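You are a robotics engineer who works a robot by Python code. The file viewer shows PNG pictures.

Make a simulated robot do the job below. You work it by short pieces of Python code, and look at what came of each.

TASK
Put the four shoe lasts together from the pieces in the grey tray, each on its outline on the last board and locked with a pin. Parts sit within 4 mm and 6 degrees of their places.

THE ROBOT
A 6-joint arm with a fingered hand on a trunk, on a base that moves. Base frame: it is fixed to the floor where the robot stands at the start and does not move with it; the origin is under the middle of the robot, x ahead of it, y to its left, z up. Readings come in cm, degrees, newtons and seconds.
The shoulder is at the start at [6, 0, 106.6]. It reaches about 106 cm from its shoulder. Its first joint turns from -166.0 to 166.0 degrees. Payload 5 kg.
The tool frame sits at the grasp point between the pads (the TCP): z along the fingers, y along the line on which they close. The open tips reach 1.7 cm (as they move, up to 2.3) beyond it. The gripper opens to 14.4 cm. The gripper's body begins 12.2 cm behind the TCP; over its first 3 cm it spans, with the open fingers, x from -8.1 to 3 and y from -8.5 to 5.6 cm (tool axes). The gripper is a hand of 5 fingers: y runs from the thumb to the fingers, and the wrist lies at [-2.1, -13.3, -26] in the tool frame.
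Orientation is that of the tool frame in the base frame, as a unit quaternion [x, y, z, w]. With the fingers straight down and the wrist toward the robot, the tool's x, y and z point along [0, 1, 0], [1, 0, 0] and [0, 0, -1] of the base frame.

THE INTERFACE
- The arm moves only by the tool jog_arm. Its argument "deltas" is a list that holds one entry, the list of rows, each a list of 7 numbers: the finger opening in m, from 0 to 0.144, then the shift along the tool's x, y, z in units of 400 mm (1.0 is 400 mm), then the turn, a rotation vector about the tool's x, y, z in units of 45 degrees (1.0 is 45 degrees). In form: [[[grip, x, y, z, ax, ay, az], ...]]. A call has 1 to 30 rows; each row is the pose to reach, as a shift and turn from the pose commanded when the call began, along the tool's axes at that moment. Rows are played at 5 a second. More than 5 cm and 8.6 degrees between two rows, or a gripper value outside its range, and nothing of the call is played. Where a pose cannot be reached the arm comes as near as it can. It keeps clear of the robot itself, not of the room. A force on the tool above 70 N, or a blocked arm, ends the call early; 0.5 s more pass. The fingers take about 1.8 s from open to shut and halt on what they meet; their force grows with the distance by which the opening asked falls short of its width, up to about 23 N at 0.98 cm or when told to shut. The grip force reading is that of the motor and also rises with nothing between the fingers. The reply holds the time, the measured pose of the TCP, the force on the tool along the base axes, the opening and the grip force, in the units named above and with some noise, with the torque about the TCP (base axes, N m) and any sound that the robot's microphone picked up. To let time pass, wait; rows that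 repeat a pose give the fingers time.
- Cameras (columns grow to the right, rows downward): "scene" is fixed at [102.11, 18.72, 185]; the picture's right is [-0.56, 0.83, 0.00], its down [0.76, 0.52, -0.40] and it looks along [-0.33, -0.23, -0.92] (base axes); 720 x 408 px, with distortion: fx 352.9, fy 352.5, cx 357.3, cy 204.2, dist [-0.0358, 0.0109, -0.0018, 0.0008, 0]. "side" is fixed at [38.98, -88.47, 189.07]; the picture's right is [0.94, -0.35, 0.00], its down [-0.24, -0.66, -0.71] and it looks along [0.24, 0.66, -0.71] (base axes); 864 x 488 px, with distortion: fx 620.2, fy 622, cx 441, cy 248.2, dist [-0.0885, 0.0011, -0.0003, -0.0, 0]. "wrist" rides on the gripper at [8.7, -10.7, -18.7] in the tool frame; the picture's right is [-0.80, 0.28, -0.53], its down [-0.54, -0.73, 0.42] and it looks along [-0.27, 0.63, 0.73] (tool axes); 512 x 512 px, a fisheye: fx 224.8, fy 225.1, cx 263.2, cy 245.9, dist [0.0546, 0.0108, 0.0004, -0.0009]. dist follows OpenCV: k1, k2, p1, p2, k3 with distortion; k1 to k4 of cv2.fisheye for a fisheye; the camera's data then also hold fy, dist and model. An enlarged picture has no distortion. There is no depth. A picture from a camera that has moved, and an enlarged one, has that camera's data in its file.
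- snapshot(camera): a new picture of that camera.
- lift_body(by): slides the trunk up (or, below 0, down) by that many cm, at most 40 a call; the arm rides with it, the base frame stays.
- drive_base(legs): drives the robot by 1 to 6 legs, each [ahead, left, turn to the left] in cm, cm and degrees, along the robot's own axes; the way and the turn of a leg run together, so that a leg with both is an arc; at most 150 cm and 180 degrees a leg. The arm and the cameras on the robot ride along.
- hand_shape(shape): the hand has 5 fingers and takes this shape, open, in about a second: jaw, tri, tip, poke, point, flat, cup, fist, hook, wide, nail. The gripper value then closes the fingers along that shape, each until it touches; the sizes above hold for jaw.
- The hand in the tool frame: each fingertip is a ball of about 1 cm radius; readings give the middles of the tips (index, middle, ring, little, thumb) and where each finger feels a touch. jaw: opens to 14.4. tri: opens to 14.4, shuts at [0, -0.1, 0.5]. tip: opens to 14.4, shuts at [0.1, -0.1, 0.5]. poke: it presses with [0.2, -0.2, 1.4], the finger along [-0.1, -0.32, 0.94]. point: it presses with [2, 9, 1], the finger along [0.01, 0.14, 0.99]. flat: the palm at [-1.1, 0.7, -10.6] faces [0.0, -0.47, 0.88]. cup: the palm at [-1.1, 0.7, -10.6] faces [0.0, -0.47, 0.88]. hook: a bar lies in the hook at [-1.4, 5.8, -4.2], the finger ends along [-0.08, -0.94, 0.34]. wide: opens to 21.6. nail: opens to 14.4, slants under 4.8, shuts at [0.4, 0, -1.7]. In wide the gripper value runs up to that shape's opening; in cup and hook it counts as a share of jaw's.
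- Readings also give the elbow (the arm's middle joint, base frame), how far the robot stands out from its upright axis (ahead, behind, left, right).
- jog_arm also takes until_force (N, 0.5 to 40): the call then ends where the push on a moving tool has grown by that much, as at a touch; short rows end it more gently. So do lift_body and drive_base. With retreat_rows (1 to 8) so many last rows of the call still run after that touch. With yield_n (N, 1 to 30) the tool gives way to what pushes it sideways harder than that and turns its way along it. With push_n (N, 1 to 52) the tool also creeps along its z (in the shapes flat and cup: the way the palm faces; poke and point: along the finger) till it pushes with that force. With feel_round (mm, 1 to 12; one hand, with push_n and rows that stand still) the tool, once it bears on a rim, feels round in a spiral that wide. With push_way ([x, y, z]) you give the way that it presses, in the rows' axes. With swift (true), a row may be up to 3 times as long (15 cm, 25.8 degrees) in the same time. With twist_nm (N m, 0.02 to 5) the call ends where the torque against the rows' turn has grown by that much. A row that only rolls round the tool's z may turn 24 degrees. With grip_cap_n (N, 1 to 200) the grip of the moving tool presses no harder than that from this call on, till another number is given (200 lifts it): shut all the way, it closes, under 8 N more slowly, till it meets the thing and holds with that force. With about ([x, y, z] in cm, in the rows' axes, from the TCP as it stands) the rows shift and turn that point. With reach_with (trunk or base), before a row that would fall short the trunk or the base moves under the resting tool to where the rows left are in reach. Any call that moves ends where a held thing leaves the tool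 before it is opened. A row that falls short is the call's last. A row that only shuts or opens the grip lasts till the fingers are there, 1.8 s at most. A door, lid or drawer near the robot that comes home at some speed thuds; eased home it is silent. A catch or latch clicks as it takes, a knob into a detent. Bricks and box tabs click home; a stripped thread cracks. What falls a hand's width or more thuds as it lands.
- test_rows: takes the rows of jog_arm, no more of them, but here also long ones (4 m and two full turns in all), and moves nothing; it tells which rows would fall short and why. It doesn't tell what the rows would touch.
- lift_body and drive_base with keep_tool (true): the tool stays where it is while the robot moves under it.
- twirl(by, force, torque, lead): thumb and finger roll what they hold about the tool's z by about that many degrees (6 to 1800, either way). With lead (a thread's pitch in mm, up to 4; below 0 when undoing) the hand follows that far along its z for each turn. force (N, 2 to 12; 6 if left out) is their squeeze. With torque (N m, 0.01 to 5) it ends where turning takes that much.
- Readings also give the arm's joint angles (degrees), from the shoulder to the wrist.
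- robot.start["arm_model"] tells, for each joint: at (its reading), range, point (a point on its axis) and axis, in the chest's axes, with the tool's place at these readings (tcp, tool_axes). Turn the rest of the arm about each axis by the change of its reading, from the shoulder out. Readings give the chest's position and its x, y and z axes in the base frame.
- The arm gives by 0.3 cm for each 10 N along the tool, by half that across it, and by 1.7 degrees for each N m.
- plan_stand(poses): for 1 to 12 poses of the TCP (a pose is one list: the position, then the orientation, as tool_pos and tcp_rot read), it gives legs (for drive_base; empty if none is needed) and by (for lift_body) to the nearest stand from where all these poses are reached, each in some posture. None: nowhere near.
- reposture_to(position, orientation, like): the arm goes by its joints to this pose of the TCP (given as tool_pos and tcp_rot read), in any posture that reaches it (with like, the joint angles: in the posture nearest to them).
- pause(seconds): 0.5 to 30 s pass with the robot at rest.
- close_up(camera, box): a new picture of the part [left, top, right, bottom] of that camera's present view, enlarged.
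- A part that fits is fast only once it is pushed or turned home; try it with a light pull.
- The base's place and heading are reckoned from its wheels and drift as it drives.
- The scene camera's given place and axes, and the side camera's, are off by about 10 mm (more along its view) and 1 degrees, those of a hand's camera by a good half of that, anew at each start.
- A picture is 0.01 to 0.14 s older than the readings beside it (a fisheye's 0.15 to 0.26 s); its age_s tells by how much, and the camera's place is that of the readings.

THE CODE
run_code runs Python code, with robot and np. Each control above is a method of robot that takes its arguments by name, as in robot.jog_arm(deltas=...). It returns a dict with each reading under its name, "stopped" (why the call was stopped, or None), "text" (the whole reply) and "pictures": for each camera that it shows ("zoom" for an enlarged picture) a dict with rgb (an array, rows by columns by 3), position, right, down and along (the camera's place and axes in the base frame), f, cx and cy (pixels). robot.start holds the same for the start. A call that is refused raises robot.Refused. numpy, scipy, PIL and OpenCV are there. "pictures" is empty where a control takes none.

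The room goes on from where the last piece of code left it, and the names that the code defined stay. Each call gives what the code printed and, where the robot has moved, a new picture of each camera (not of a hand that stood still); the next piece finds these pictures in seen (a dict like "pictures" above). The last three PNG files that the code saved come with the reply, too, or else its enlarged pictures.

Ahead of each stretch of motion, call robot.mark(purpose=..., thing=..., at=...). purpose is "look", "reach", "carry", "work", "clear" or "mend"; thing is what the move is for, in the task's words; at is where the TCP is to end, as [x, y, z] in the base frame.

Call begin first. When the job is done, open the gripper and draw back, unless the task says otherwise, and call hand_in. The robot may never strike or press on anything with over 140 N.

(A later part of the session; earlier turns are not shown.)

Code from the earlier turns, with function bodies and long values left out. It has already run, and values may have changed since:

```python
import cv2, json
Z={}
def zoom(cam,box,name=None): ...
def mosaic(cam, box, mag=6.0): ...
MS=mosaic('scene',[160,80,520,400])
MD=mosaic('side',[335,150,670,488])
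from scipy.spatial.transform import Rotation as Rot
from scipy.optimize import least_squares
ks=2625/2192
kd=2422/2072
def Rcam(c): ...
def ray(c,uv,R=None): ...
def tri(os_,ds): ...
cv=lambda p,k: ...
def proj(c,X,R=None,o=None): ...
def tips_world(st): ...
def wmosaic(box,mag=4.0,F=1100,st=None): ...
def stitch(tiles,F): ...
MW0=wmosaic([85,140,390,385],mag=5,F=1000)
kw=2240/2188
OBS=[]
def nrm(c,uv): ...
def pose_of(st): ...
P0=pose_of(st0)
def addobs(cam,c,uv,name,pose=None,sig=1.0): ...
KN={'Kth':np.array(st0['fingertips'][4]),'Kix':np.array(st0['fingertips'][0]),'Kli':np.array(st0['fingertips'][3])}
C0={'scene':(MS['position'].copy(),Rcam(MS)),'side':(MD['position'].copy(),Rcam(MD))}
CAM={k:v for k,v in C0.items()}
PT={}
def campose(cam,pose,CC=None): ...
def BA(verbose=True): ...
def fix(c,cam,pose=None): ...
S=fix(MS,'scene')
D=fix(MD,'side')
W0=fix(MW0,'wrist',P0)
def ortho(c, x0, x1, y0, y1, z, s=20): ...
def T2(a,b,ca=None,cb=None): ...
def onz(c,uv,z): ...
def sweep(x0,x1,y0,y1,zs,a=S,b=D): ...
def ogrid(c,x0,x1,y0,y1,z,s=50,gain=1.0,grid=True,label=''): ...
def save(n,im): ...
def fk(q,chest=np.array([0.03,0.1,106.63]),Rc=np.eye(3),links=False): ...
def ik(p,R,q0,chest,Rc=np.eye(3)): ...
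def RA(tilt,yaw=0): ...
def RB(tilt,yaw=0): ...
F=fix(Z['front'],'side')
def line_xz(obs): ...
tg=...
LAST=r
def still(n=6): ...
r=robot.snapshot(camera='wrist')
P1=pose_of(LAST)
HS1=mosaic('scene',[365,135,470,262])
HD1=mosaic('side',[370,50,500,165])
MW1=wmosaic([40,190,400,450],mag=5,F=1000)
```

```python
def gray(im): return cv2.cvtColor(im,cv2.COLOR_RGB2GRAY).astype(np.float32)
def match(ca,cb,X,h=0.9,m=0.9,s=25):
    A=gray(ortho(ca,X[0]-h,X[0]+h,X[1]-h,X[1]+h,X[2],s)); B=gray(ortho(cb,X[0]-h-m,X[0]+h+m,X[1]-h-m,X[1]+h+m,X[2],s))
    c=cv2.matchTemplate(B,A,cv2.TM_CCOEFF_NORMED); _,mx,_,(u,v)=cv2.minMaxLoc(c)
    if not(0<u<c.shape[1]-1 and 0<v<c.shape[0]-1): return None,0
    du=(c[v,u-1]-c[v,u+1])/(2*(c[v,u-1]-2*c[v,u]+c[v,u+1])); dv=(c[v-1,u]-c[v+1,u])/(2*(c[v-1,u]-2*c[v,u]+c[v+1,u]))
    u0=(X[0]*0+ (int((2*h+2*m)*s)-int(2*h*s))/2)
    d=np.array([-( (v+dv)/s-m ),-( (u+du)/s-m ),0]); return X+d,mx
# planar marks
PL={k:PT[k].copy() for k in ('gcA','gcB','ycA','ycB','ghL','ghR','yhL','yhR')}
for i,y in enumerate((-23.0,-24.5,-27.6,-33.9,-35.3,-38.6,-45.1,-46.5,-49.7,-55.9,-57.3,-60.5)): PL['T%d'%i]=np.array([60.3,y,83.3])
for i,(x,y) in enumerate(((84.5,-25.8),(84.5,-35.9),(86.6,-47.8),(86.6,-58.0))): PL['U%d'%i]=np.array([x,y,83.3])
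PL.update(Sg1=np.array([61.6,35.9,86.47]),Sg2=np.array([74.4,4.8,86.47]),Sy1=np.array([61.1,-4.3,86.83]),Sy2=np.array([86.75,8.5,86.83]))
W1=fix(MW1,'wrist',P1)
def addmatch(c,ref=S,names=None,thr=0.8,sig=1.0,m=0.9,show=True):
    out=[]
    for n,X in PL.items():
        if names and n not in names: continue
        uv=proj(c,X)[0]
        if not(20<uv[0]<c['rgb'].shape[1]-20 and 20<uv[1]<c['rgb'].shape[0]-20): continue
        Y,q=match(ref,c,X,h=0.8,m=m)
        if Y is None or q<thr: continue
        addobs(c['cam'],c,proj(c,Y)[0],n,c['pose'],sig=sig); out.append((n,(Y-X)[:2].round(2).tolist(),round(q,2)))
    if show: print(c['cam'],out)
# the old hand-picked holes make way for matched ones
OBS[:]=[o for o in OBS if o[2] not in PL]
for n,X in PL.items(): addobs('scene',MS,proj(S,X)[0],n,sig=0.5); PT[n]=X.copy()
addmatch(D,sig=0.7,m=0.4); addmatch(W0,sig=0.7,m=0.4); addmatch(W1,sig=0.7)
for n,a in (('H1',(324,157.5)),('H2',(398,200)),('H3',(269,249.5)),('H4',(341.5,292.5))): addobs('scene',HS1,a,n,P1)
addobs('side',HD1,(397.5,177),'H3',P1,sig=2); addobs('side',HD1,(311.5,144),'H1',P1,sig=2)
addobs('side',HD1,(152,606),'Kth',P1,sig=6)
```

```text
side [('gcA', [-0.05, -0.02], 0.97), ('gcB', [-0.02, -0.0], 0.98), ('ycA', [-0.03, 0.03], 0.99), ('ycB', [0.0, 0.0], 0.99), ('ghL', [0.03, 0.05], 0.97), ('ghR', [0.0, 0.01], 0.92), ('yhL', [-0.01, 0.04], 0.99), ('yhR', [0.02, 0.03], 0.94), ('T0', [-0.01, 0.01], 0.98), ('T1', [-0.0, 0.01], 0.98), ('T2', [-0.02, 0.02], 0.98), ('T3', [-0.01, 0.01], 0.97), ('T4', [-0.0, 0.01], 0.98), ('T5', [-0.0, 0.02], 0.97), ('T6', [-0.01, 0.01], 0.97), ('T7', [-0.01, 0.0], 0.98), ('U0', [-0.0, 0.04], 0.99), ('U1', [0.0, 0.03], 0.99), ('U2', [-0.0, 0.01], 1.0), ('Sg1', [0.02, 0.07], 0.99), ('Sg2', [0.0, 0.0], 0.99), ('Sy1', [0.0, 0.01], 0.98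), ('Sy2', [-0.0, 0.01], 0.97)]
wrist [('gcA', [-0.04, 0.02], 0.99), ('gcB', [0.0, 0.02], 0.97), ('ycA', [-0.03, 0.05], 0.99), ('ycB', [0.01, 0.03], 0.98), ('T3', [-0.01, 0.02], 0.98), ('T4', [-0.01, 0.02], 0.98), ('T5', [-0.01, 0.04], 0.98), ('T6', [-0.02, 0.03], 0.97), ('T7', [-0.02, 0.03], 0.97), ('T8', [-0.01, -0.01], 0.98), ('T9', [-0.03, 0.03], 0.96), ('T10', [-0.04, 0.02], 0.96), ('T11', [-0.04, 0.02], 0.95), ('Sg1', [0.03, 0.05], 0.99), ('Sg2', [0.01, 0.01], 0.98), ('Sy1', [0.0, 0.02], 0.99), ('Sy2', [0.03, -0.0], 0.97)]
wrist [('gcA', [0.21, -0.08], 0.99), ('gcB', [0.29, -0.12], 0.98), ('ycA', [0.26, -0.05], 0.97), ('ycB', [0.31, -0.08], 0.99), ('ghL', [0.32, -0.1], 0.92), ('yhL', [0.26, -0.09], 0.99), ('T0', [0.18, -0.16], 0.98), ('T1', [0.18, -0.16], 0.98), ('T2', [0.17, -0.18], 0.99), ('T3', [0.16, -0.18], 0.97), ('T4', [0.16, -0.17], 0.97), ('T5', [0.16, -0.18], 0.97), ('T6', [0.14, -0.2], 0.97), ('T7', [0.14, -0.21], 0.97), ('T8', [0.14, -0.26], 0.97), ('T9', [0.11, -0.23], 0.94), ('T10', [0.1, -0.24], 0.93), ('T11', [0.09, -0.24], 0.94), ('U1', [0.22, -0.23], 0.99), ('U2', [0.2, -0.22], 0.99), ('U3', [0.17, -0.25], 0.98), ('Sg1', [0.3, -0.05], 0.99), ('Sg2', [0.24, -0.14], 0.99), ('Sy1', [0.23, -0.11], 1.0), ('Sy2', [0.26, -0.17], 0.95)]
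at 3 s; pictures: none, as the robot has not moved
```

```python
ps=[robot.snapshot(camera='wrist')['pictures']['wrist'] for _ in range(4)]
print([p['position'].tolist() for p in ps],[p['along'].tolist() for p in ps])
POSEFIX={}
def BA(verbose=True):
    names=sorted({o[2] for o in OBS if o[2][0]!='K'})
    for n in names:
        if n in PT: continue
        os_,ds=[],[]
        for cam,xy,nn,s,pose in OBS:
            if nn!=n: continue
            o,R=campose(cam,pose); d=R.T@np.r_[xy,1]; d/=np.linalg.norm(d)
            if n[0]=='H': o=pose[1].T@(o-pose[0]); d=pose[1].T@d
            os_.append(o); ds.append(d)
        PT[n]=tri(os_,ds)[0] if len(os_)>1 else os_[0]+ds[0]*(83.6-os_[0][2])/ds[0][2]
    kn=sorted(KN); alln=names+kn; idx={n:i for i,n in enumerate(alln)}
    poses=[]
    for o in OBS:
        if o[4] is not None and not any(o[4] is p for p in poses): poses.append(o[4])
    cams=['scene','side','wrist']; nP=len(poses)
    ci=np.array([cams.index(o[0]) for o in OBS]); pi=np.array([next((i for i,p in enumerate(poses) if p is o[4]),0) for o in OBS])
    xi=np.array([idx[o[2]] for o in OBS]); hand=np.array([o[2][0] in 'HK' for o in OBS]); xy=np.array([o[1] for o in OBS]); sg=np.array([o[3] for o in OBS])
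    studs=[idx[n] for n in names if len(n)==2 and n[0] in 'abcd']; flat=[idx[n] for n in names if n[0] in 'TU']
    pins=[idx[n] for n in ('p1','p2','p3','p4')]
    Pp=np.array([p[0] for p in poses]); PR=np.array([p[1] for p in poses]); isP0=np.array([p is P0 for p in poses])
    Co=np.array([C0[c][0] for c in cams]); CR=np.array([C0[c][1] for c in cams]); K=np.array([KN[k] for k in kn])
    def unpack(x):
        c=x[:18].reshape(3,6); o=Co+c[:,:3]; R=Rot.from_rotvec(c[:,3:]).as_matrix()@CR
        d=x[21:21+6*nP].reshape(nP,6); pp=Pp+d[:,:3]; pr=Rot.from_rotvec(d[:,3:]).as_matrix()@PR
        Rz=Rot.from_rotvec([0,0,x[20]]).as_matrix(); pp[isP0]=pp[isP0]@Rz.T+np.r_[x[18:20],0]; pr[isP0]=Rz@pr[isP0]
        return o,R,pp,pr,np.vstack([x[21+6*nP:].reshape(-1,3),K])
    def res(x):
        o,R,pp,pr,X=unpack(x)
        p=X[xi].copy(); p[hand]=pp[pi[hand]]+np.einsum('nij,nj->ni',pr[pi[hand]],p[hand])
        w=ci==2; p[w]=np.einsum('nji,nj->ni',pr[pi[w]],p[w]-pp[pi[w]])
        q=np.einsum('nij,nj->ni',R[ci],p-o[ci]); r=[((q[:,:2]/q[:,2:]-xy)/sg[:,None]).ravel()]
        for g,s in ((studs,.04),(flat,.02),(pins,.05)): z=X[g,2]; r.append((z-z.mean())/s)
        r.append((x[:18].reshape(3,6)/np.array([[.7]*3+[.0122]*3]*2+[[.42]*3+[.0073]*3])).ravel())
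        r.append(x[18:21]/[.4,.4,.005]); r.append((x[21:21+6*nP].reshape(nP,6)/([.04]*3+[.0013]*3)).ravel())
        r.append([(X[idx[a],2]-X[idx[b],2])/0.03 for a,b in (('gcA','gcB'),('ycA','ycB'),('yhL','yhR'),('ghL','ghR'),('dyA','dyB'),('dgA','dgB'))])
        return np.concatenate(r)
    x0=np.r_[np.zeros(21+6*nP),np.ravel([PT[n] for n in names])]
    s=least_squares(res,x0,loss='soft_l1',f_scale=2,x_scale='jac')
    o,R,pp,pr,X=unpack(s.x)
    for i,c in enumerate(cams): CAM[c]=(o[i],R[i])
    PT.update(zip(names,X))
    for i,p in enumerate(poses): POSEFIX[id(p)]=(pp[i],pr[i])
    for n in PL: PL[n]=PT[n].copy()
    g=globals(); g['S']=fix(MS,'scene'); g['D']=fix(MD,'side'); g['W0']=fix(MW0,'wrist',POSEFIX[id(P0)]); g['W1']=fix(MW1,'wrist',POSEFIX[id(P1)])
    r=res(s.x)
    if verbose:
        print('rms',np.sqrt(np.mean(r**2)).round(2),'drive',s.x[18:21].round(3))
        for i,c in enumerate(cams): print(c,s.x[6*i:6*i+3].round(2),np.degrees(s.x[6*i+3:6*i+6]).round(2))
        d=s.x[21:21+6*nP].reshape(nP,6); print('pose corr',np.c_[d[:,:3],np.degrees(d[:,3:])].round(2))
        for i,ob in enumerate(OBS):
            if np.abs(r[2*i:2*i+2]).max()>2.5 : print(ob[0],ob[2],r[2*i:2*i+2].round(1))
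        cov=np.linalg.inv(s.jac.T@s.jac); k=21+6*nP+3*idx['a4']; print('a4',PT['a4'].round(2),'sd',np.sqrt(np.diag(cov))[k:k+3].round(2), 'yhL',PT['yhL'].round(2),'T0',PT['T0'].round(2))
BA()
D1=fix(HD1,'side')
def onx(c,uv,x,ax=0):
    d=ray(c,uv); return c['position']+d*(x-c['position'][ax])/d[ax]
tool=lambda X,P: P[1].T@(X-P[0])
for nm,uv,tx in (('little tip',(388,412),-5.2),('little DIP',(415,490),-6.3),('little PIP',(503,497),-6.9),('lowest',(500,523),-4.0),('lowest DIP',(410,516),-3.8)):
    print(nm,tool(onx(D1,uv,P1[0][1]+tx,1),P1).round(1))
zoom('side',[415,90,485,140]); zoom('wrist',[250,180,400,330]);
```

```text
[[62.77, 22.03, 131.89], [62.77, 22.03, 131.89], [62.77, 22.03, 131.89], [62.77, 22.03, 131.89]] [[0.6244, -0.2693, -0.7332], [0.6244, -0.2693, -0.7332], [0.6244, -0.2693, -0.7332], [0.6244, -0.2693, -0.7332]]
rms 0.3 drive [ 0.235  0.007 -0.001]
scene [-0.12 -0.24 -1.09] [ 0.79 -0.22  0.33]
side [-0.31 -0.53  0.4 ] [ 0.17  0.28 -0.06]
wrist [0.15 0.19 0.1 ] [ 0.41 -0.16  0.17]
pose corr [[ 0.    0.    0.04 -0.02  0.01 -0.  ]
 [-0.    0.   -0.03  0.   -0.01  0.  ]]
side H1 [ 2.9 -0.5]
a4 [ 75.51 -21.44  83.65] sd [0.17 0.19 0.2 ] yhL [66.37 15.74 86.87] T0 [ 60.45 -23.06  83.36]
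little tip [-5.2 -1.3 -9.1]
little DIP [-6.3 -0.7 -6.7]
little PIP [-6.9  2.1 -6.1]
lowest [-4.   3.1 -3. ]
lowest DIP [-3.8 -0.  -3.9]
at 3 s; pictures: 095_zoom.png, 096_zoom.png
```

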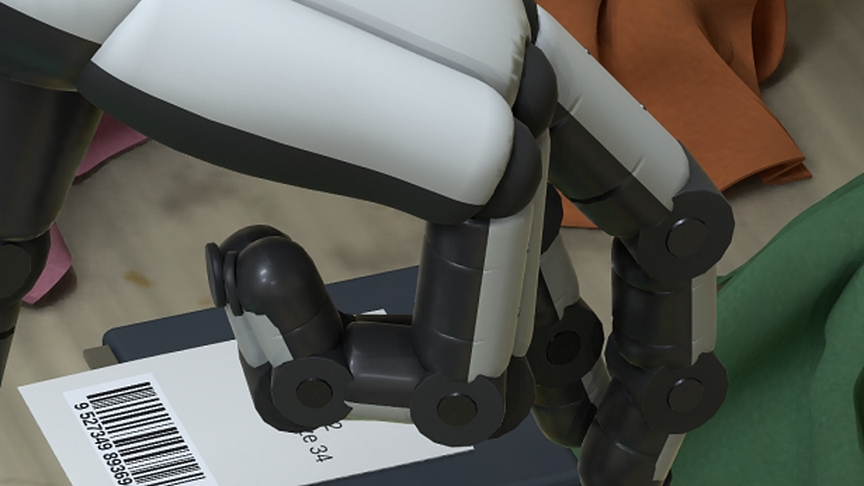

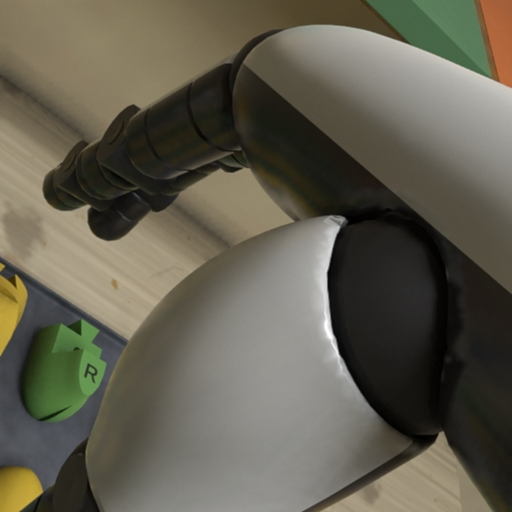

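```python
def orthox(c,x,y0,y1,z0,z1,s=60,gain=1.3,label=''):
    # plane x=const; picture right = -y, up = +z
    ys=y1-(np.arange(int((y1-y0)*s))+.5)/s; zs=z1-(np.arange(int((z1-z0)*s))+.5)/s
    Y,Zz=np.meshgrid(ys,zs); P=np.c_[np.full(Y.size,x),Y.ravel(),Zz.ravel()]
    uv=proj(c,P).astype(np.float32).reshape(*Y.shape,2)
    im=np.clip(cv2.remap(c['rgb'],uv[...,0],uv[...,1],cv2.INTER_CUBIC).astype(np.float32)*gain,0,255).astype(np.uint8)
    for z in range(int(np.ceil(z0)),int(z1)+1):
        v=int(round((z1-z)*s-.5)); cv2.putText(im,str(z),(2,v+4),0,.35,(255,255,255),1)
        for y in range(int(np.ceil(y0)),int(y1)+1):
            u=int(round((y1-y)*s-.5))
            if 0<=u<im.shape[1] and 0<=v<im.shape[0]: im[v,max(u-2,0):u+3]=(255,0,0); im[max(v-2,0):v+3,u]=(255,0,0)
    for y in range(int(np.ceil(y0)),int(y1)+1):
        u=int(round((y1-y)*s-.5)); cv2.putText(im,str(y),(u-8,12),0,.35,(255,255,255),1)
    cv2.putText(im,label,(30,im.shape[0]-8),0,.5,(255,255,255),1)
    return im
print({k:PT[k].round(2).tolist() for k in PT if k[0] not in 'TUabc' and not (k[0]=='d' and len(k)==2)})
rows=[]
for x,yc,lab,cams in ((60.22,33.9,'gmB rear',(W0,D)),(75.3,15.7,'ytB rear',(W0,D)),(69.4,33.9,'gmB front',(S,W1))):
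    rows.append(np.hstack([orthox(c,x,yc-5,yc+5,81.5,88.5,label=lab) for c in cams]))
rows[0]=np.hstack([rows[0],orthox(S,68.08,11,21,81.5,88.5,label='yhL front')])
rows[1]=np.hstack([rows[1],orthox(S,64.73,11,21,85,92,label='yhL wall')])
rows[2]=np.hstack([rows[2],orthox(W0,59.73,20,30,81.5,88.5,label='ycA rear')])
save('faces',np.vstack(rows))
```

```text
{'H1': [-3.01, -2.67, -17.78], 'H2': [-0.57, -2.67, -17.79], 'H3': [-3.0, -0.09, -16.14], 'H4': [-0.57, -0.08, -16.19], 'dgA': [77.38, 6.07, 86.9], 'dgB': [64.65, 34.53, 86.9], 'dyA': [64.51, -3.04, 87.26], 'dyB': [90.19, 7.07, 87.25], 'gcA': [61.5, 6.67, 85.66], 'gcB': [87.22, 33.88, 85.66], 'ghL': [79.02, 24.84, 86.53], 'ghR': [91.71, -2.63, 86.52], 'p1': [75.51, -9.38, 88.61], 'p2': [81.5, -14.0, 88.62], 'p3': [87.51, -9.43, 88.63], 'p4': [93.48, -14.07, 88.61], 'ycA': [61.28, 24.84, 85.98], 'ycB': [74.12, 34.05, 85.98], 'yhL': [66.37, 15.74, 86.87], 'yhR': [92.07, 24.79, 86.87], 'Sg1': [61.88, 35.84, 86.53], 'Sg2': [74.61, 4.7, 86.51], 'Sy1': [61.3, -4.36, 86.87], 'Sy2': [86.96, 8.38, 86.87]}
at 3 s; pictures: faces.png
```

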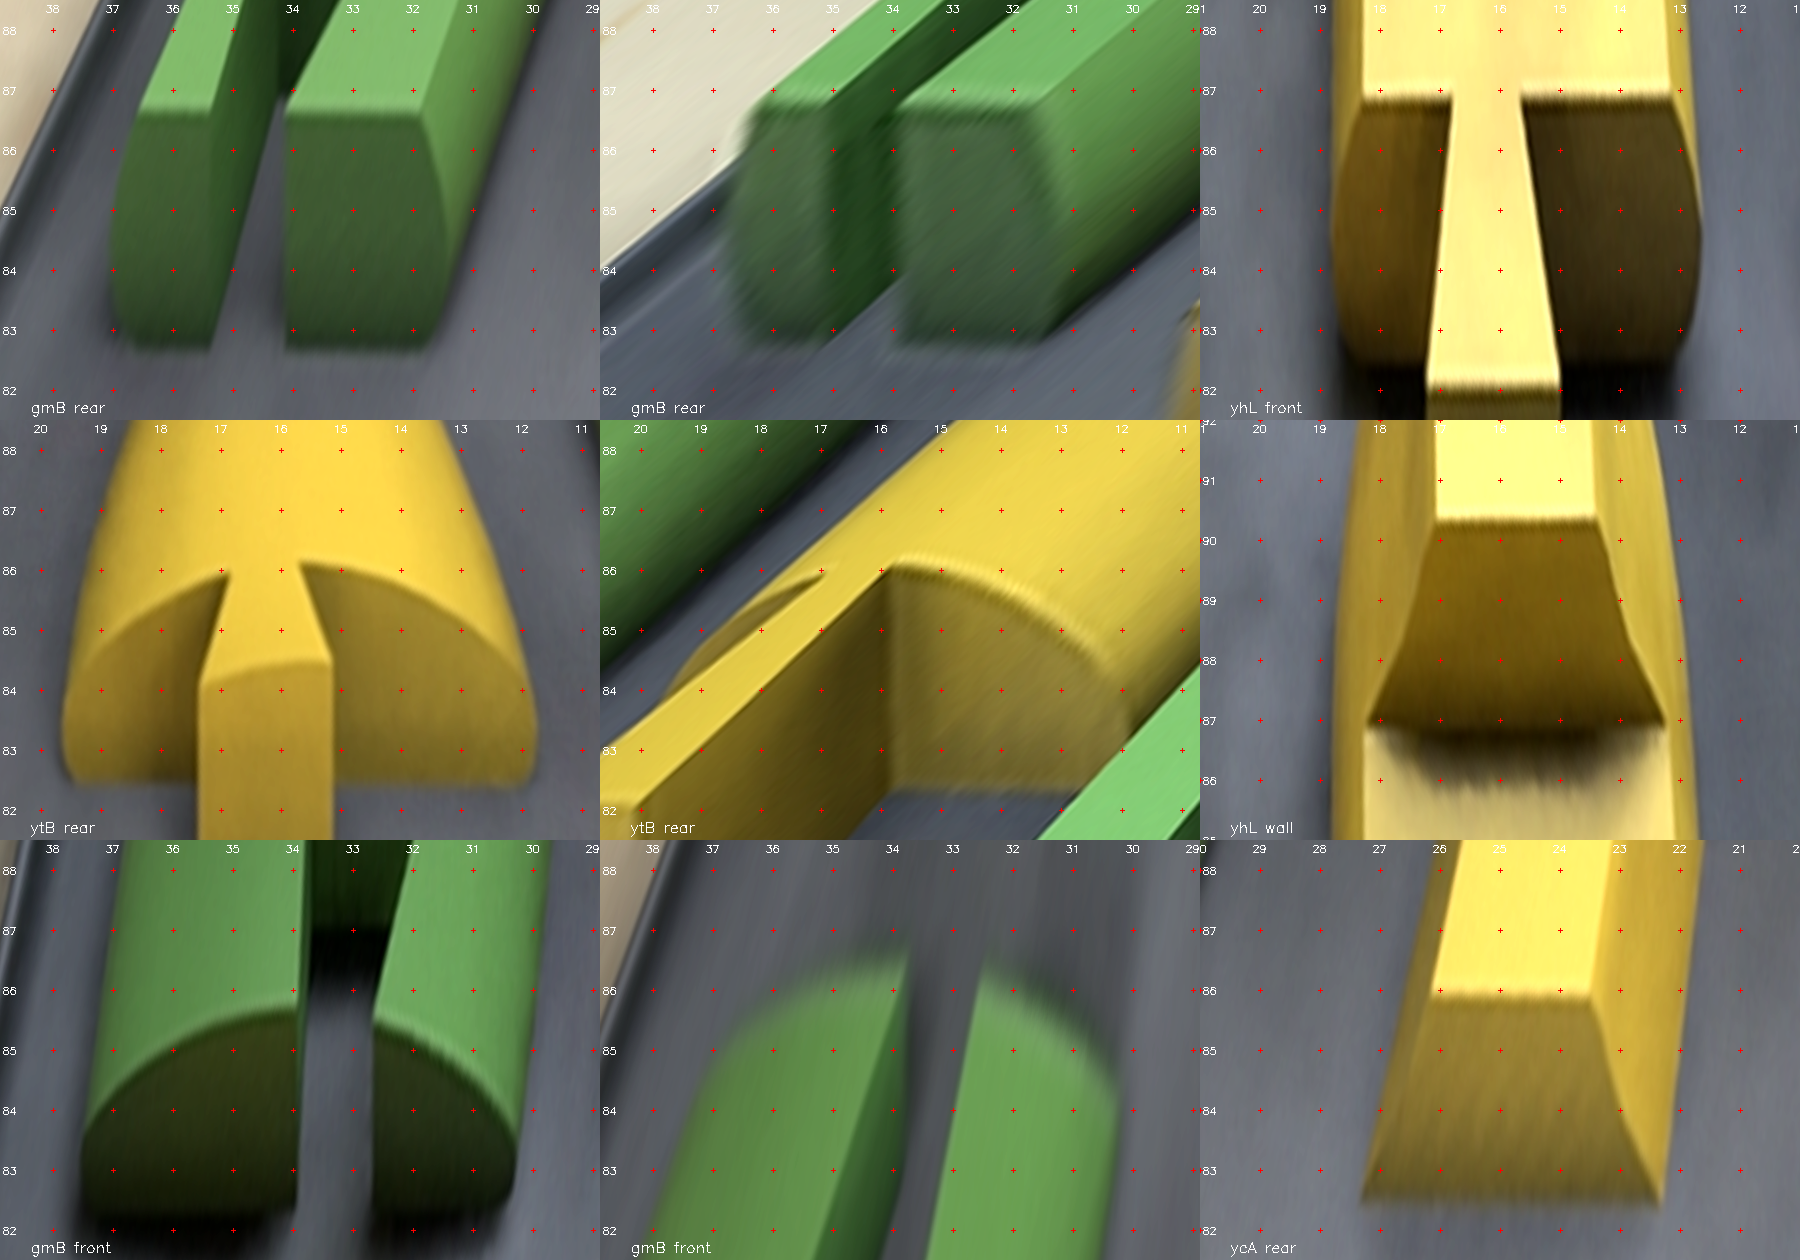

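```python
ZB=float(np.mean([PT[k][2] for k in PT if k[0] in 'TU'])); print('board',ZB)
s=40; x0,x1,y0,y1=58,90,-65,-19
O=ortho(S,x0,x1,y0,y1,ZB,s).astype(np.float32)
ratio=O[...,1]/(O[...,0]+1); yb=(O[...,1]-O[...,2])
mask=(yb>(np.median(yb[:60])+np.percentile(yb,85))/2*0.9).astype(np.uint8)
mask=cv2.morphologyEx(mask,cv2.MORPH_OPEN,cv2.getStructuringElement(cv2.MORPH_ELLIPSE,(41,41)))
cs,_=cv2.findContours(mask,cv2.RETR_EXTERNAL,cv2.CHAIN_APPROX_NONE)
OUT={}
for c in cs:
    c=c[:,0].astype(float); P=np.c_[x1-(c[:,1]+.5)/s,y1-(c[:,0]+.5)/s]
    k=['34L','34R','37L','37R'][int(np.argmin(np.abs(P[:,1].mean()-np.array([-25.5,-36.5,-47.5,-58.5]))))]; OUT[k]=P
for k in sorted(OUT):
    P=OUT[k]; xr=P[:,0].min(); L=P[:,0].max()-xr; print(k,'rear',xr.round(2),'len',L.round(2))
    o=[]
    for f in (.05,.1,.2,.27,.335,.45,.55,.65,.72,.8,.9):
        q=P[np.abs(P[:,0]-xr-f*L)<.05]; o.append((f,round(float((q[:,1].max()+q[:,1].min())/2),2),round(float(np.ptp(q[:,1])),2)))
    print(o)
print({k:PT[k][:2].round(2).tolist() for k in PT if len(k)==2 and k[0] in 'ac'})
def draw_o(im,P,x1,y1,s,col=(255,0,255)):
    for p in P:
        u,v=int(round((y1-p[1])*s-.5)),int(round((x1-p[0])*s-.5))
        if 0<=u<im.shape[1] and 0<=v<im.shape[0]: im[v,u]=col
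    return im
ims=[]
for c,k,o,dx in ((W1,'yhL','37L',6.55),(W0,'yhL','37L',6.55),(W1,'ghL','34L',6.03),(S,'ghR','34R',6.03)):
    h=PT[k]; P=OUT[o]; xr=P[:,0].min(); q=P[np.abs(P[:,0]-xr-dx)<.05]; yc=(q[:,1].max()+q[:,1].min())/2
    im=ogrid(c,h[0]-8,h[0]+4,h[1]-4.5,h[1]+4.5,84.3,s=50,gain=1.2,label=k)
    ims.append(draw_o(im,P-[xr+dx,yc]+h[:2],h[0]+4,h[1]+4.5,50))
save('ho',np.hstack([i[:599,:449] for i in ims]))
```

```text
board 83.35719317992245
34L rear 62.54 len 22.48
[(0.05, -25.18, 4.12), (0.1, -25.19, 5.15), (0.2, -25.19, 5.5), (0.27, -25.2, 5.52), (0.335, -25.2, 5.57), (0.45, -25.24, 6.0), (0.55, -25.35, 6.78), (0.65, -25.48, 7.43), (0.72, -25.59, 7.3), (0.8, -25.67, 6.68), (0.9, -25.76, 4.9)]
34R rear 62.51 len 22.45
[(0.05, -36.55, 4.12), (0.1, -36.54, 5.15), (0.2, -36.55, 5.52), (0.27, -36.55, 5.52), (0.335, -36.56, 5.55), (0.45, -36.55, 6.02), (0.55, -36.49, 6.75), (0.65, -36.35, 7.38), (0.72, -36.26, 7.3), (0.8, -36.16, 6.65), (0.9, -36.1, 4.92)]
37L rear 62.41 len 24.62
[(0.05, -47.19, 4.6), (0.1, -47.19, 5.7), (0.2, -47.2, 6.12), (0.27, -47.2, 6.12), (0.335, -47.19, 6.2), (0.45, -47.25, 6.67), (0.55, -47.35, 7.48), (0.65, -47.51, 8.2), (0.72, -47.64, 8.1), (0.8, -47.74, 7.45), (0.9, -47.84, 5.6)]
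37R rear 62.39 len 24.6
[(0.05, -58.58, 4.62), (0.1, -58.59, 5.7), (0.2, -58.58, 6.12), (0.27, -58.58, 6.12), (0.335, -58.61, 6.2), (0.45, -58.59, 6.65), (0.55, -58.5, 7.47), (0.65, -58.35, 8.23), (0.72, -58.25, 8.12), (0.8, -58.14, 7.45), (0.9, -58.08, 5.62)]
{'a0': [62.83, -23.28], 'a1': [62.99, -27.21], 'a2': [67.78, -22.0], 'a3': [67.75, -28.32], 'a4': [75.51, -21.44], 'a5': [75.69, -29.34], 'a6': [84.51, -23.55], 'a7': [84.77, -27.75], 'c0': [62.74, -45.24], 'c1': [62.86, -49.31], 'c2': [68.2, -43.81], 'c3': [68.14, -50.59], 'c4': [76.57, -43.19], 'c5': [76.74, -51.64], 'c6': [86.54, -45.58], 'c7': [86.72, -49.94]}
at 3 s; pictures: ho.png
```

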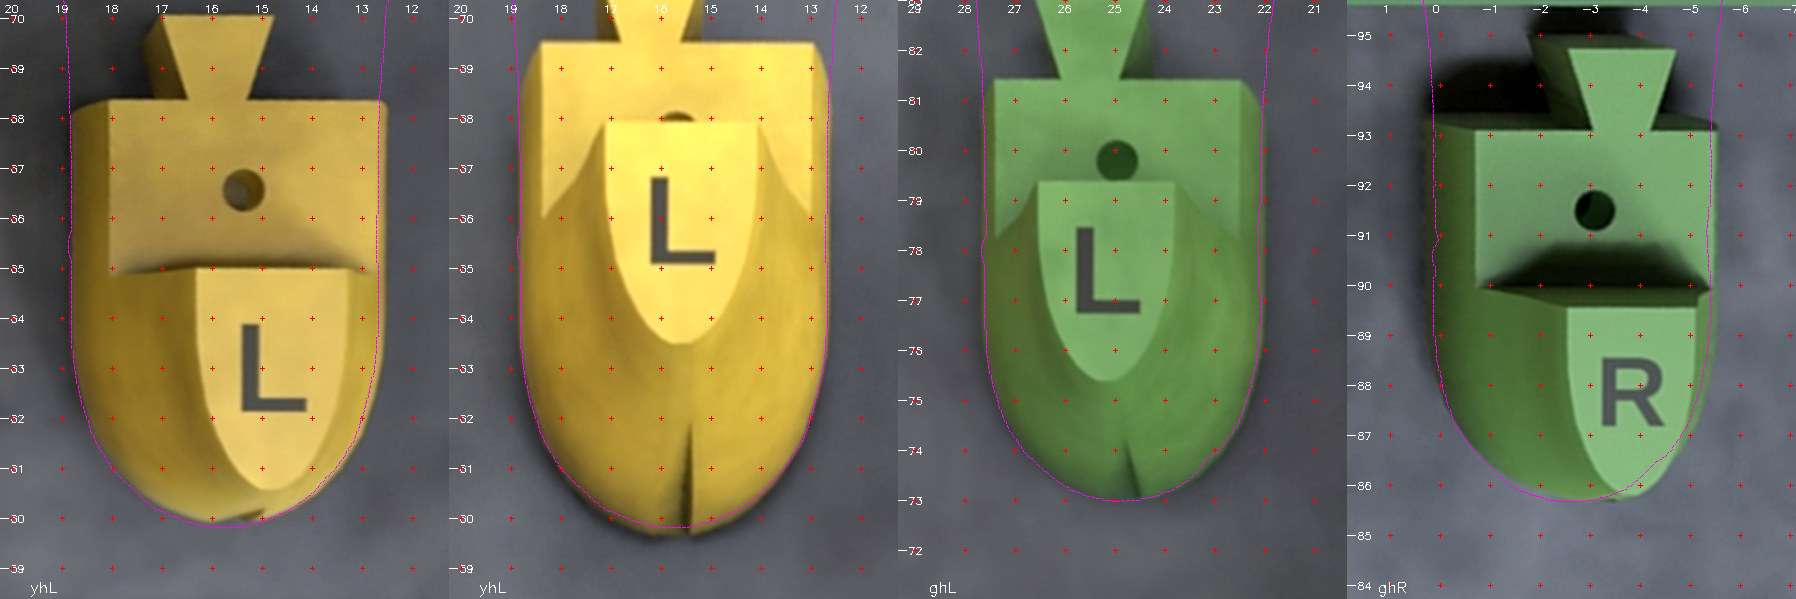

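```python
from scipy.spatial.transform import Slerp
CMD=dict(p=POSEFIX[id(P1)][0].copy(),R=POSEFIX[id(P1)][1].copy(),g=0.144)
def rows_of(path):
    return [[float(g)]+(CMD['R'].T@(p-CMD['p'])/40).tolist()+(Rot.from_matrix(CMD['R'].T@R).as_rotvec(degrees=True)/45).tolist() for p,R,g in path]
def plan(keys,step=4.5,rad=4.0,ease=True,nmin=1):
    # keys: (p,R,grip) ; corners rounded; returns rows' poses
    K=[(CMD['p'],CMD['R'],CMD['g'])]+[(np.array(p,float),R,g) for p,R,g in keys]
    seg=[max(np.linalg.norm(b[0]-a[0]),Rot.from_matrix(a[1].T@b[1]).magnitude()*57.3*step/8.0,1e-4) for a,b in zip(K,K[1:])]
    s=np.r_[0,np.cumsum(seg)]; sl=Slerp(s,Rot.from_matrix([k[1] for k in K])); Pk=np.array([k[0] for k in K])
    lin=lambda t:np.array([np.interp(t,s,Pk[:,i]) for i in range(3)])
    def pos(t):
        for i in range(1,len(s)-1):
            r=min(rad,seg[i-1]/2,seg[i]/2)
            if abs(t-s[i])<r:
                u=(t-s[i]+r)/(2*r); return (1-u)**2*lin(s[i]-r)+2*u*(1-u)*Pk[i]+u*u*lin(s[i]+r)
        return lin(t)
    n=max(nmin,int(np.ceil(s[-1]/step)))
    while True:
        w=np.ones(n)
        if ease:
            for i,f in enumerate((.35,.7)):
                if i<n: w[i]=min(w[i],f); w[n-1-i]=min(w[n-1-i],f)
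        if s[-1]*w.max()/w.sum()<=step+1e-9: break
        n+=1
    ts=np.minimum(np.cumsum(w)/w.sum()*s[-1],s[-1])
    return [(pos(t),sl(t).as_matrix(),float(np.interp(t,s,[k[2] for k in K]))) for t in ts]
def play(path,show=True,**kw):
    global LAST
    assert len(path)<=30,len(path)
    r=robot.jog_arm(deltas=[rows_of(path)],**kw); LAST=r
    p,R=pose_of(r)
    if r['stopped'] or kw.get('push_n') or kw.get('yield_n'):
        CMD.update(p=p-BIAS['p'],g=path[-1][2])
        CMD['R']=path[-1][1] if Rot.from_matrix(path[-1][1].T@R).magnitude()<0.02 else R
    else:
        CMD.update(p=path[-1][0].copy(),R=path[-1][1].copy(),g=path[-1][2])
        if np.linalg.norm(r['force'])<3: BIAS['p']=p-CMD['p']
    if show: rep(r)
    return r
BIAS={'p':np.zeros(3)}
def rep(r):
    p,R=pose_of(r)
    print('t',r['t'],'stop',r['stopped'],'pos',p,'err',(p-CMD['p']).round(2),np.degrees(Rot.from_matrix(R@CMD['R'].T).as_rotvec()).round(2),'F',r['force'],'M',r['moment'],'open',r['opening'],'gf',r['grasp_force'])
    print('   tips',r['fingertips'][:2],r['fingertips'][4],'q',r['joint angles'],'chest z',r['chest position'][2])
    known=('t:','tool_pos','tcp_rot','force:','moment','opening','grasp_force','shape','fingertips','joint angles','elbow','trunk travel','robot x','stands out','chest')
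    for l in r['text'].split('\n'):
        if not l.startswith(known): print('   >',l)
R0=RB(0); ZT=82.37
g=np.array([PT['yhL'][0]-1.64-1.65,PT['yhL'][1],89.4])
path=plan([(g+[0,0,9],R0,0.062),(g+[0,0,4.5],R0,0.056)])
print(len(path),robot.test_rows(deltas=[rows_of(path)])['text'])
robot.mark(purpose='reach',thing='heel piece of last 37 L',at=g.tolist())
r=play(path)
```

```text
15 every row is in reach
fingertips at the last pose, as now bent (base frame): [[64.2, 7.6, 93.4], [61.8, 7.5, 93.3], [59.5, 16.7, 101.8], [57.9, 16.9, 102.6], [63.0, 24.0, 93.6]]
t 6.8 stop None pos [63.02 15.73 93.92] err [-0.06 -0.01  0.02] [-0.23  0.11 -0.23] F [-0.8, 0.1, -0.4] M [0.01, 0.02, 0.03] open 5.58 gf 0.0
   tips [[1.36, 3.78, 0.43], [-1.31, 3.81, 0.46]] [-0.09, -3.92, 0.37] q [-34.3, 4.7, 0.0, 122.3, -58.5, 93.1, 109.7] chest z 106.58
   > joints allow a turn about the tool's z of: [110.0, -70.0]
at 7 s; pictures: scene, wrist, side
```

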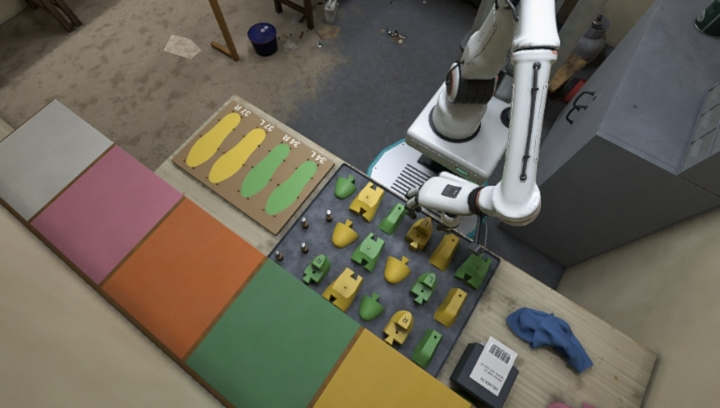

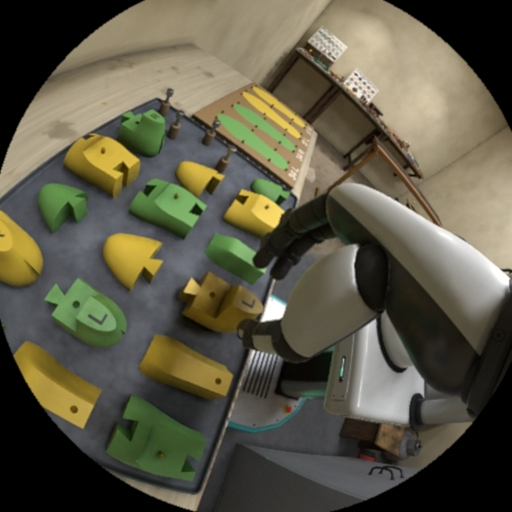

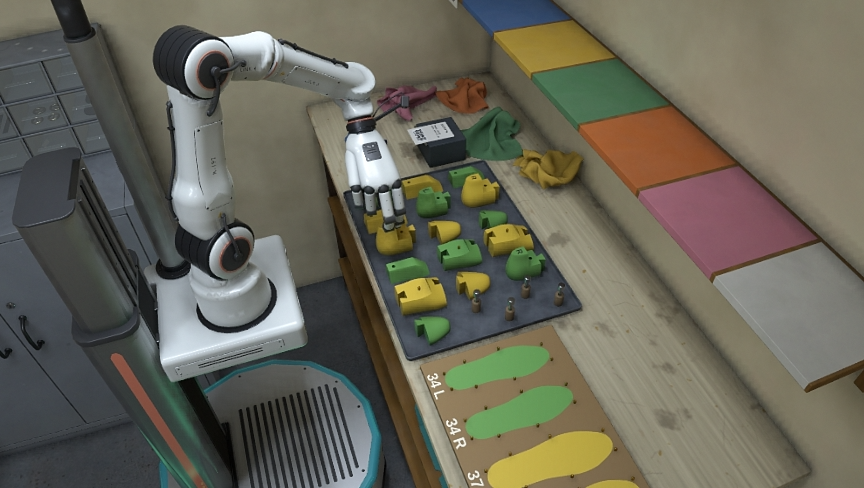

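```python
def wpose(w):
    # tool pose as implied by the wrist picture's (finer) numbers and the readings
    R=Rcam(w).T@C0['wrist'][1]; return (w['position']-R@C0['wrist'][0],R)
P2=pose_of(LAST); Pw=wpose(seen['wrist']); print(P2[0]-Pw[0],np.degrees(Rot.from_matrix(P2[1]@Pw[1].T).as_rotvec()))
HS2=mosaic('scene',[395,170,505,260]); HD2=mosaic('side',[330,100,450,260])
MW2=wmosaic([90,110,330,480],mag=4,F=700); print(MW2['rgb'].shape)
for nm,c,cam in (('hs',HS2,'scene'),('hd',HD2,'side')):
    cc=fix(c,cam); im=c['rgb'].copy()
    T=tips_world(LAST)
    for X,p in zip(T,proj(cc,T)):
        d=(X-cc['position'])@cc['along']
        cv2.circle(im,tuple(np.round(p).astype(int)),int(c['f']/d),(255,0,0),1)
    Hs=np.array([P2[0]+P2[1]@PT['H%d'%i] for i in (1,2,3,4)]); print(proj(cc,Hs).round(1))
    save(nm,im)
W2=fix(MW2,'wrist',P2)
n0=len(OBS); addmatch(W2,sig=0.7,thr=0.85)
zoom('wrist',[170,180,370,380],'wz')
```

```text
[-0.15783711 -0.01768935 -0.03056399] [-0.02069816  0.23616877 -0.05862897]
(2099, 3002, 3)
[[391.6 108. ]
 [360.8 156. ]
 [321.   91.5]
 [290.1 137.7]]
[[208.1 279. ]
 [274.6 264.8]
 [231.3 357.9]
 [298.  342.7]]
wrist [('ycA', [-0.02, -0.15], 0.99), ('ycB', [0.1, -0.19], 0.99), ('ghL', [0.07, -0.24], 0.97), ('ghR', [0.01, -0.38], 0.93), ('yhL', [-0.03, -0.22], 0.87), ('T0', [-0.21, -0.44], 0.93), ('T1', [-0.21, -0.45], 0.93), ('T2', [-0.1, -0.53], 0.95), ('T3', [-0.25, -0.5], 0.95), ('T4', [-0.26, -0.5], 0.93), ('T5', [-0.27, -0.52], 0.94), ('T6', [-0.3, -0.58], 0.93), ('T7', [-0.3, -0.6], 0.91), ('T8', [-0.23, -0.77], 0.92), ('T9', [-0.36, -0.66], 0.9), ('T10', [-0.35, -0.69], 0.88), ('T11', [-0.38, -0.71], 0.9), ('U0', [-0.12, -0.49], 0.98), ('Sg1', [0.05, -0.12], 0.98), ('Sg2', [-0.04, -0.29], 0.99), ('Sy2', [0.03, -0.36], 0.97)]
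at 7 s; pictures: hs.png, hd.png
```

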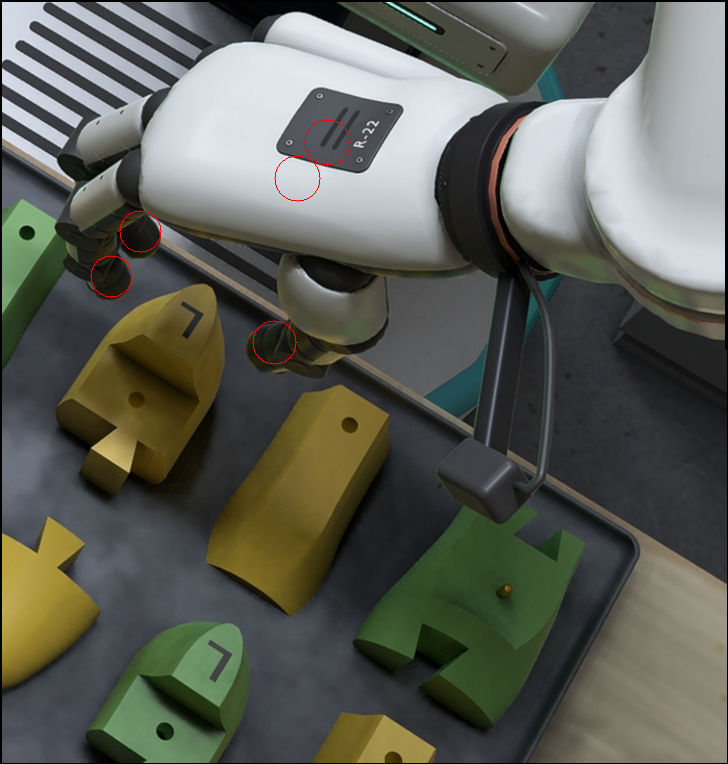

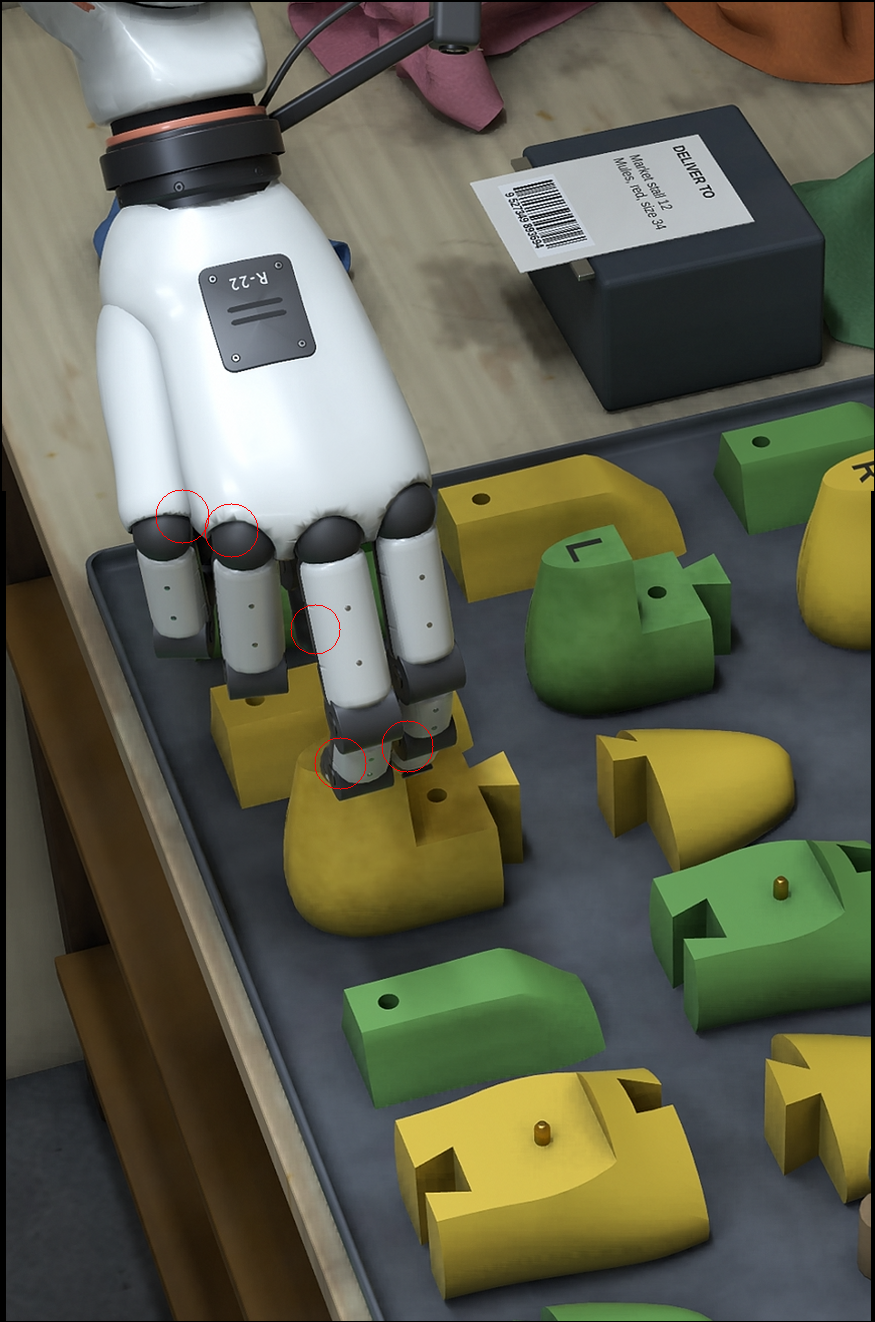

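```python
for n,a,b in (('H1',(392.5,110),(212.5,279.5)),('H2',(359.5,160),(278.5,265.5)),('H3',(319.5,96),(235.5,358)),('H4',(289,142),(302,343.5))):
    addobs('scene',HS2,a,n,P2); addobs('side',HD2,b,n,P2,sig=1.0)
for nm,i,uv in (('K2i',0,(110,277)),('K2m',1,(139,236)),('K2t',4,(271,345))):
    KN[nm]=np.array(LAST['fingertips'][i]); addobs('scene',HS2,uv,nm,P2,sig=4)
PAIRS=[(P0,robot.start['pictures']['wrist']),(P1,MW1),(P2,MW2)]
for P,w in PAIRS:
    print((P[1].T@(w['position']-P[0])).round(2),np.degrees(Rot.from_matrix((Rcam(w)@P[1]).T@C0['wrist'][1]).as_rotvec()).round(2))
BA()
print([ (POSEFIX[id(P)][1].T@(w['position']-POSEFIX[id(P)][0])).round(2) for P,w in PAIRS])
print([np.degrees(Rot.from_matrix((Rcam(w)@POSEFIX[id(P)][1]).T@C0['wrist'][1]).as_rotvec()).round(2) for P,w in PAIRS])
save('wz',Z['wz']['rgb'])
```

```text
[  8.69 -10.72 -18.8 ] [0. 0. 0.]
[  8.76 -10.75 -18.57] [ 0.09  0.12 -0.02]
[  8.76 -10.74 -18.87] [ 0.02  0.24 -0.06]
rms 0.39 drive [ 0.271  0.094 -0.003]
scene [-0.29 -0.1  -1.35] [ 0.71 -0.14  0.33]
side [-0.3  -0.18  0.25] [ 0.19  0.27 -0.02]
wrist [0.08 0.12 0.11] [ 0.37 -0.15  0.28]
pose corr [[ 0.    0.    0.04  0.   -0.02 -0.01]
 [-0.01  0.   -0.02  0.03 -0.02 -0.09]
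 [ 0.01 -0.   -0.02  0.05  0.05  0.12]]
side H1 [ 3.3 -0.7]
a4 [ 75.43 -21.36  83.85] sd [0.16 0.11 0.14] yhL [66.31 15.68 87.04] T0 [ 60.42 -22.99  83.56]
[array([  8.72, -11.04, -18.76]), array([  8.75, -10.75, -18.59]), array([  8.76, -10.74, -18.89])]
[array([ 0.02, -0.  , -0.18]), array([ 0.11,  0.1 , -0.12]), array([-0.02,  0.29,  0.06])]
at 7 s; pictures: wz.png
```

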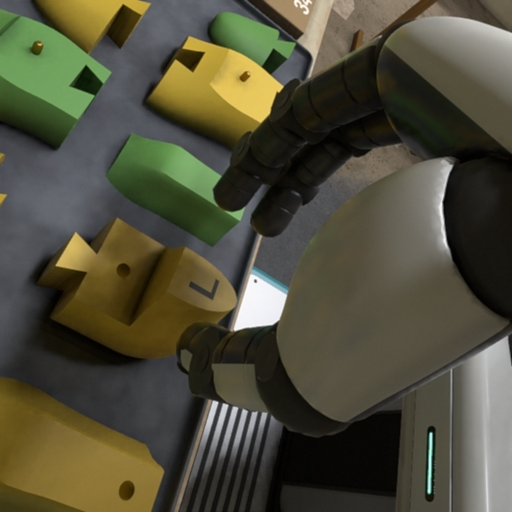

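```python
def refresh():
    global ZB,ZT
    ZB=float(np.mean([PT[k][2] for k in PT if k[0] in 'TU'])); ZT=PT['yhL'][2]-4.5
refresh(); print(ZB,ZT)
g=np.array([PT['yhL'][0]-1.64-1.65,PT['yhL'][1],PT['yhL'][2]+2.5])
path=plan([(g,R0,0.052)],step=2.2)
path+=[(g,R0,0.052),(g,R0,0.0)]
r=play(path,grip_cap_n=15)
G0=pose_of(r)
zoom('wrist',[180,220,330,370],'wz'); zoom('scene',[380,190,470,260],'sz')
```

```text
83.5623432407834 82.53898580318608
t 9.1 stop None pos [62.91 15.73 89.49] err [-0.11  0.05 -0.05] [-0.23  0.11 -0.23] F [-0.1, -0.4, 0.0] M [-0.04, 0.03, 0.0] open 3.22 gf 8.2
   tips [[1.18, 2.57, 0.61], [-1.17, 2.18, 0.56]] [-0.01, -2.79, 0.46] q [-34.3, 8.9, 0.0, 124.6, -56.6, 86.0, 116.0] chest z 106.57
   > mean force: [0.01, -0.06, -0.1]
   > touch: [[1.22, 1.78, 0.82], [-0.87, 1.51, 0.78], -, -, [0.14, -1.9, 0.64]]
   > joints allow a turn about the tool's z of: [110.0, -60.0]
at 9 s; pictures: scene, wrist, side, 119_zoom.png, 120_zoom.png
```

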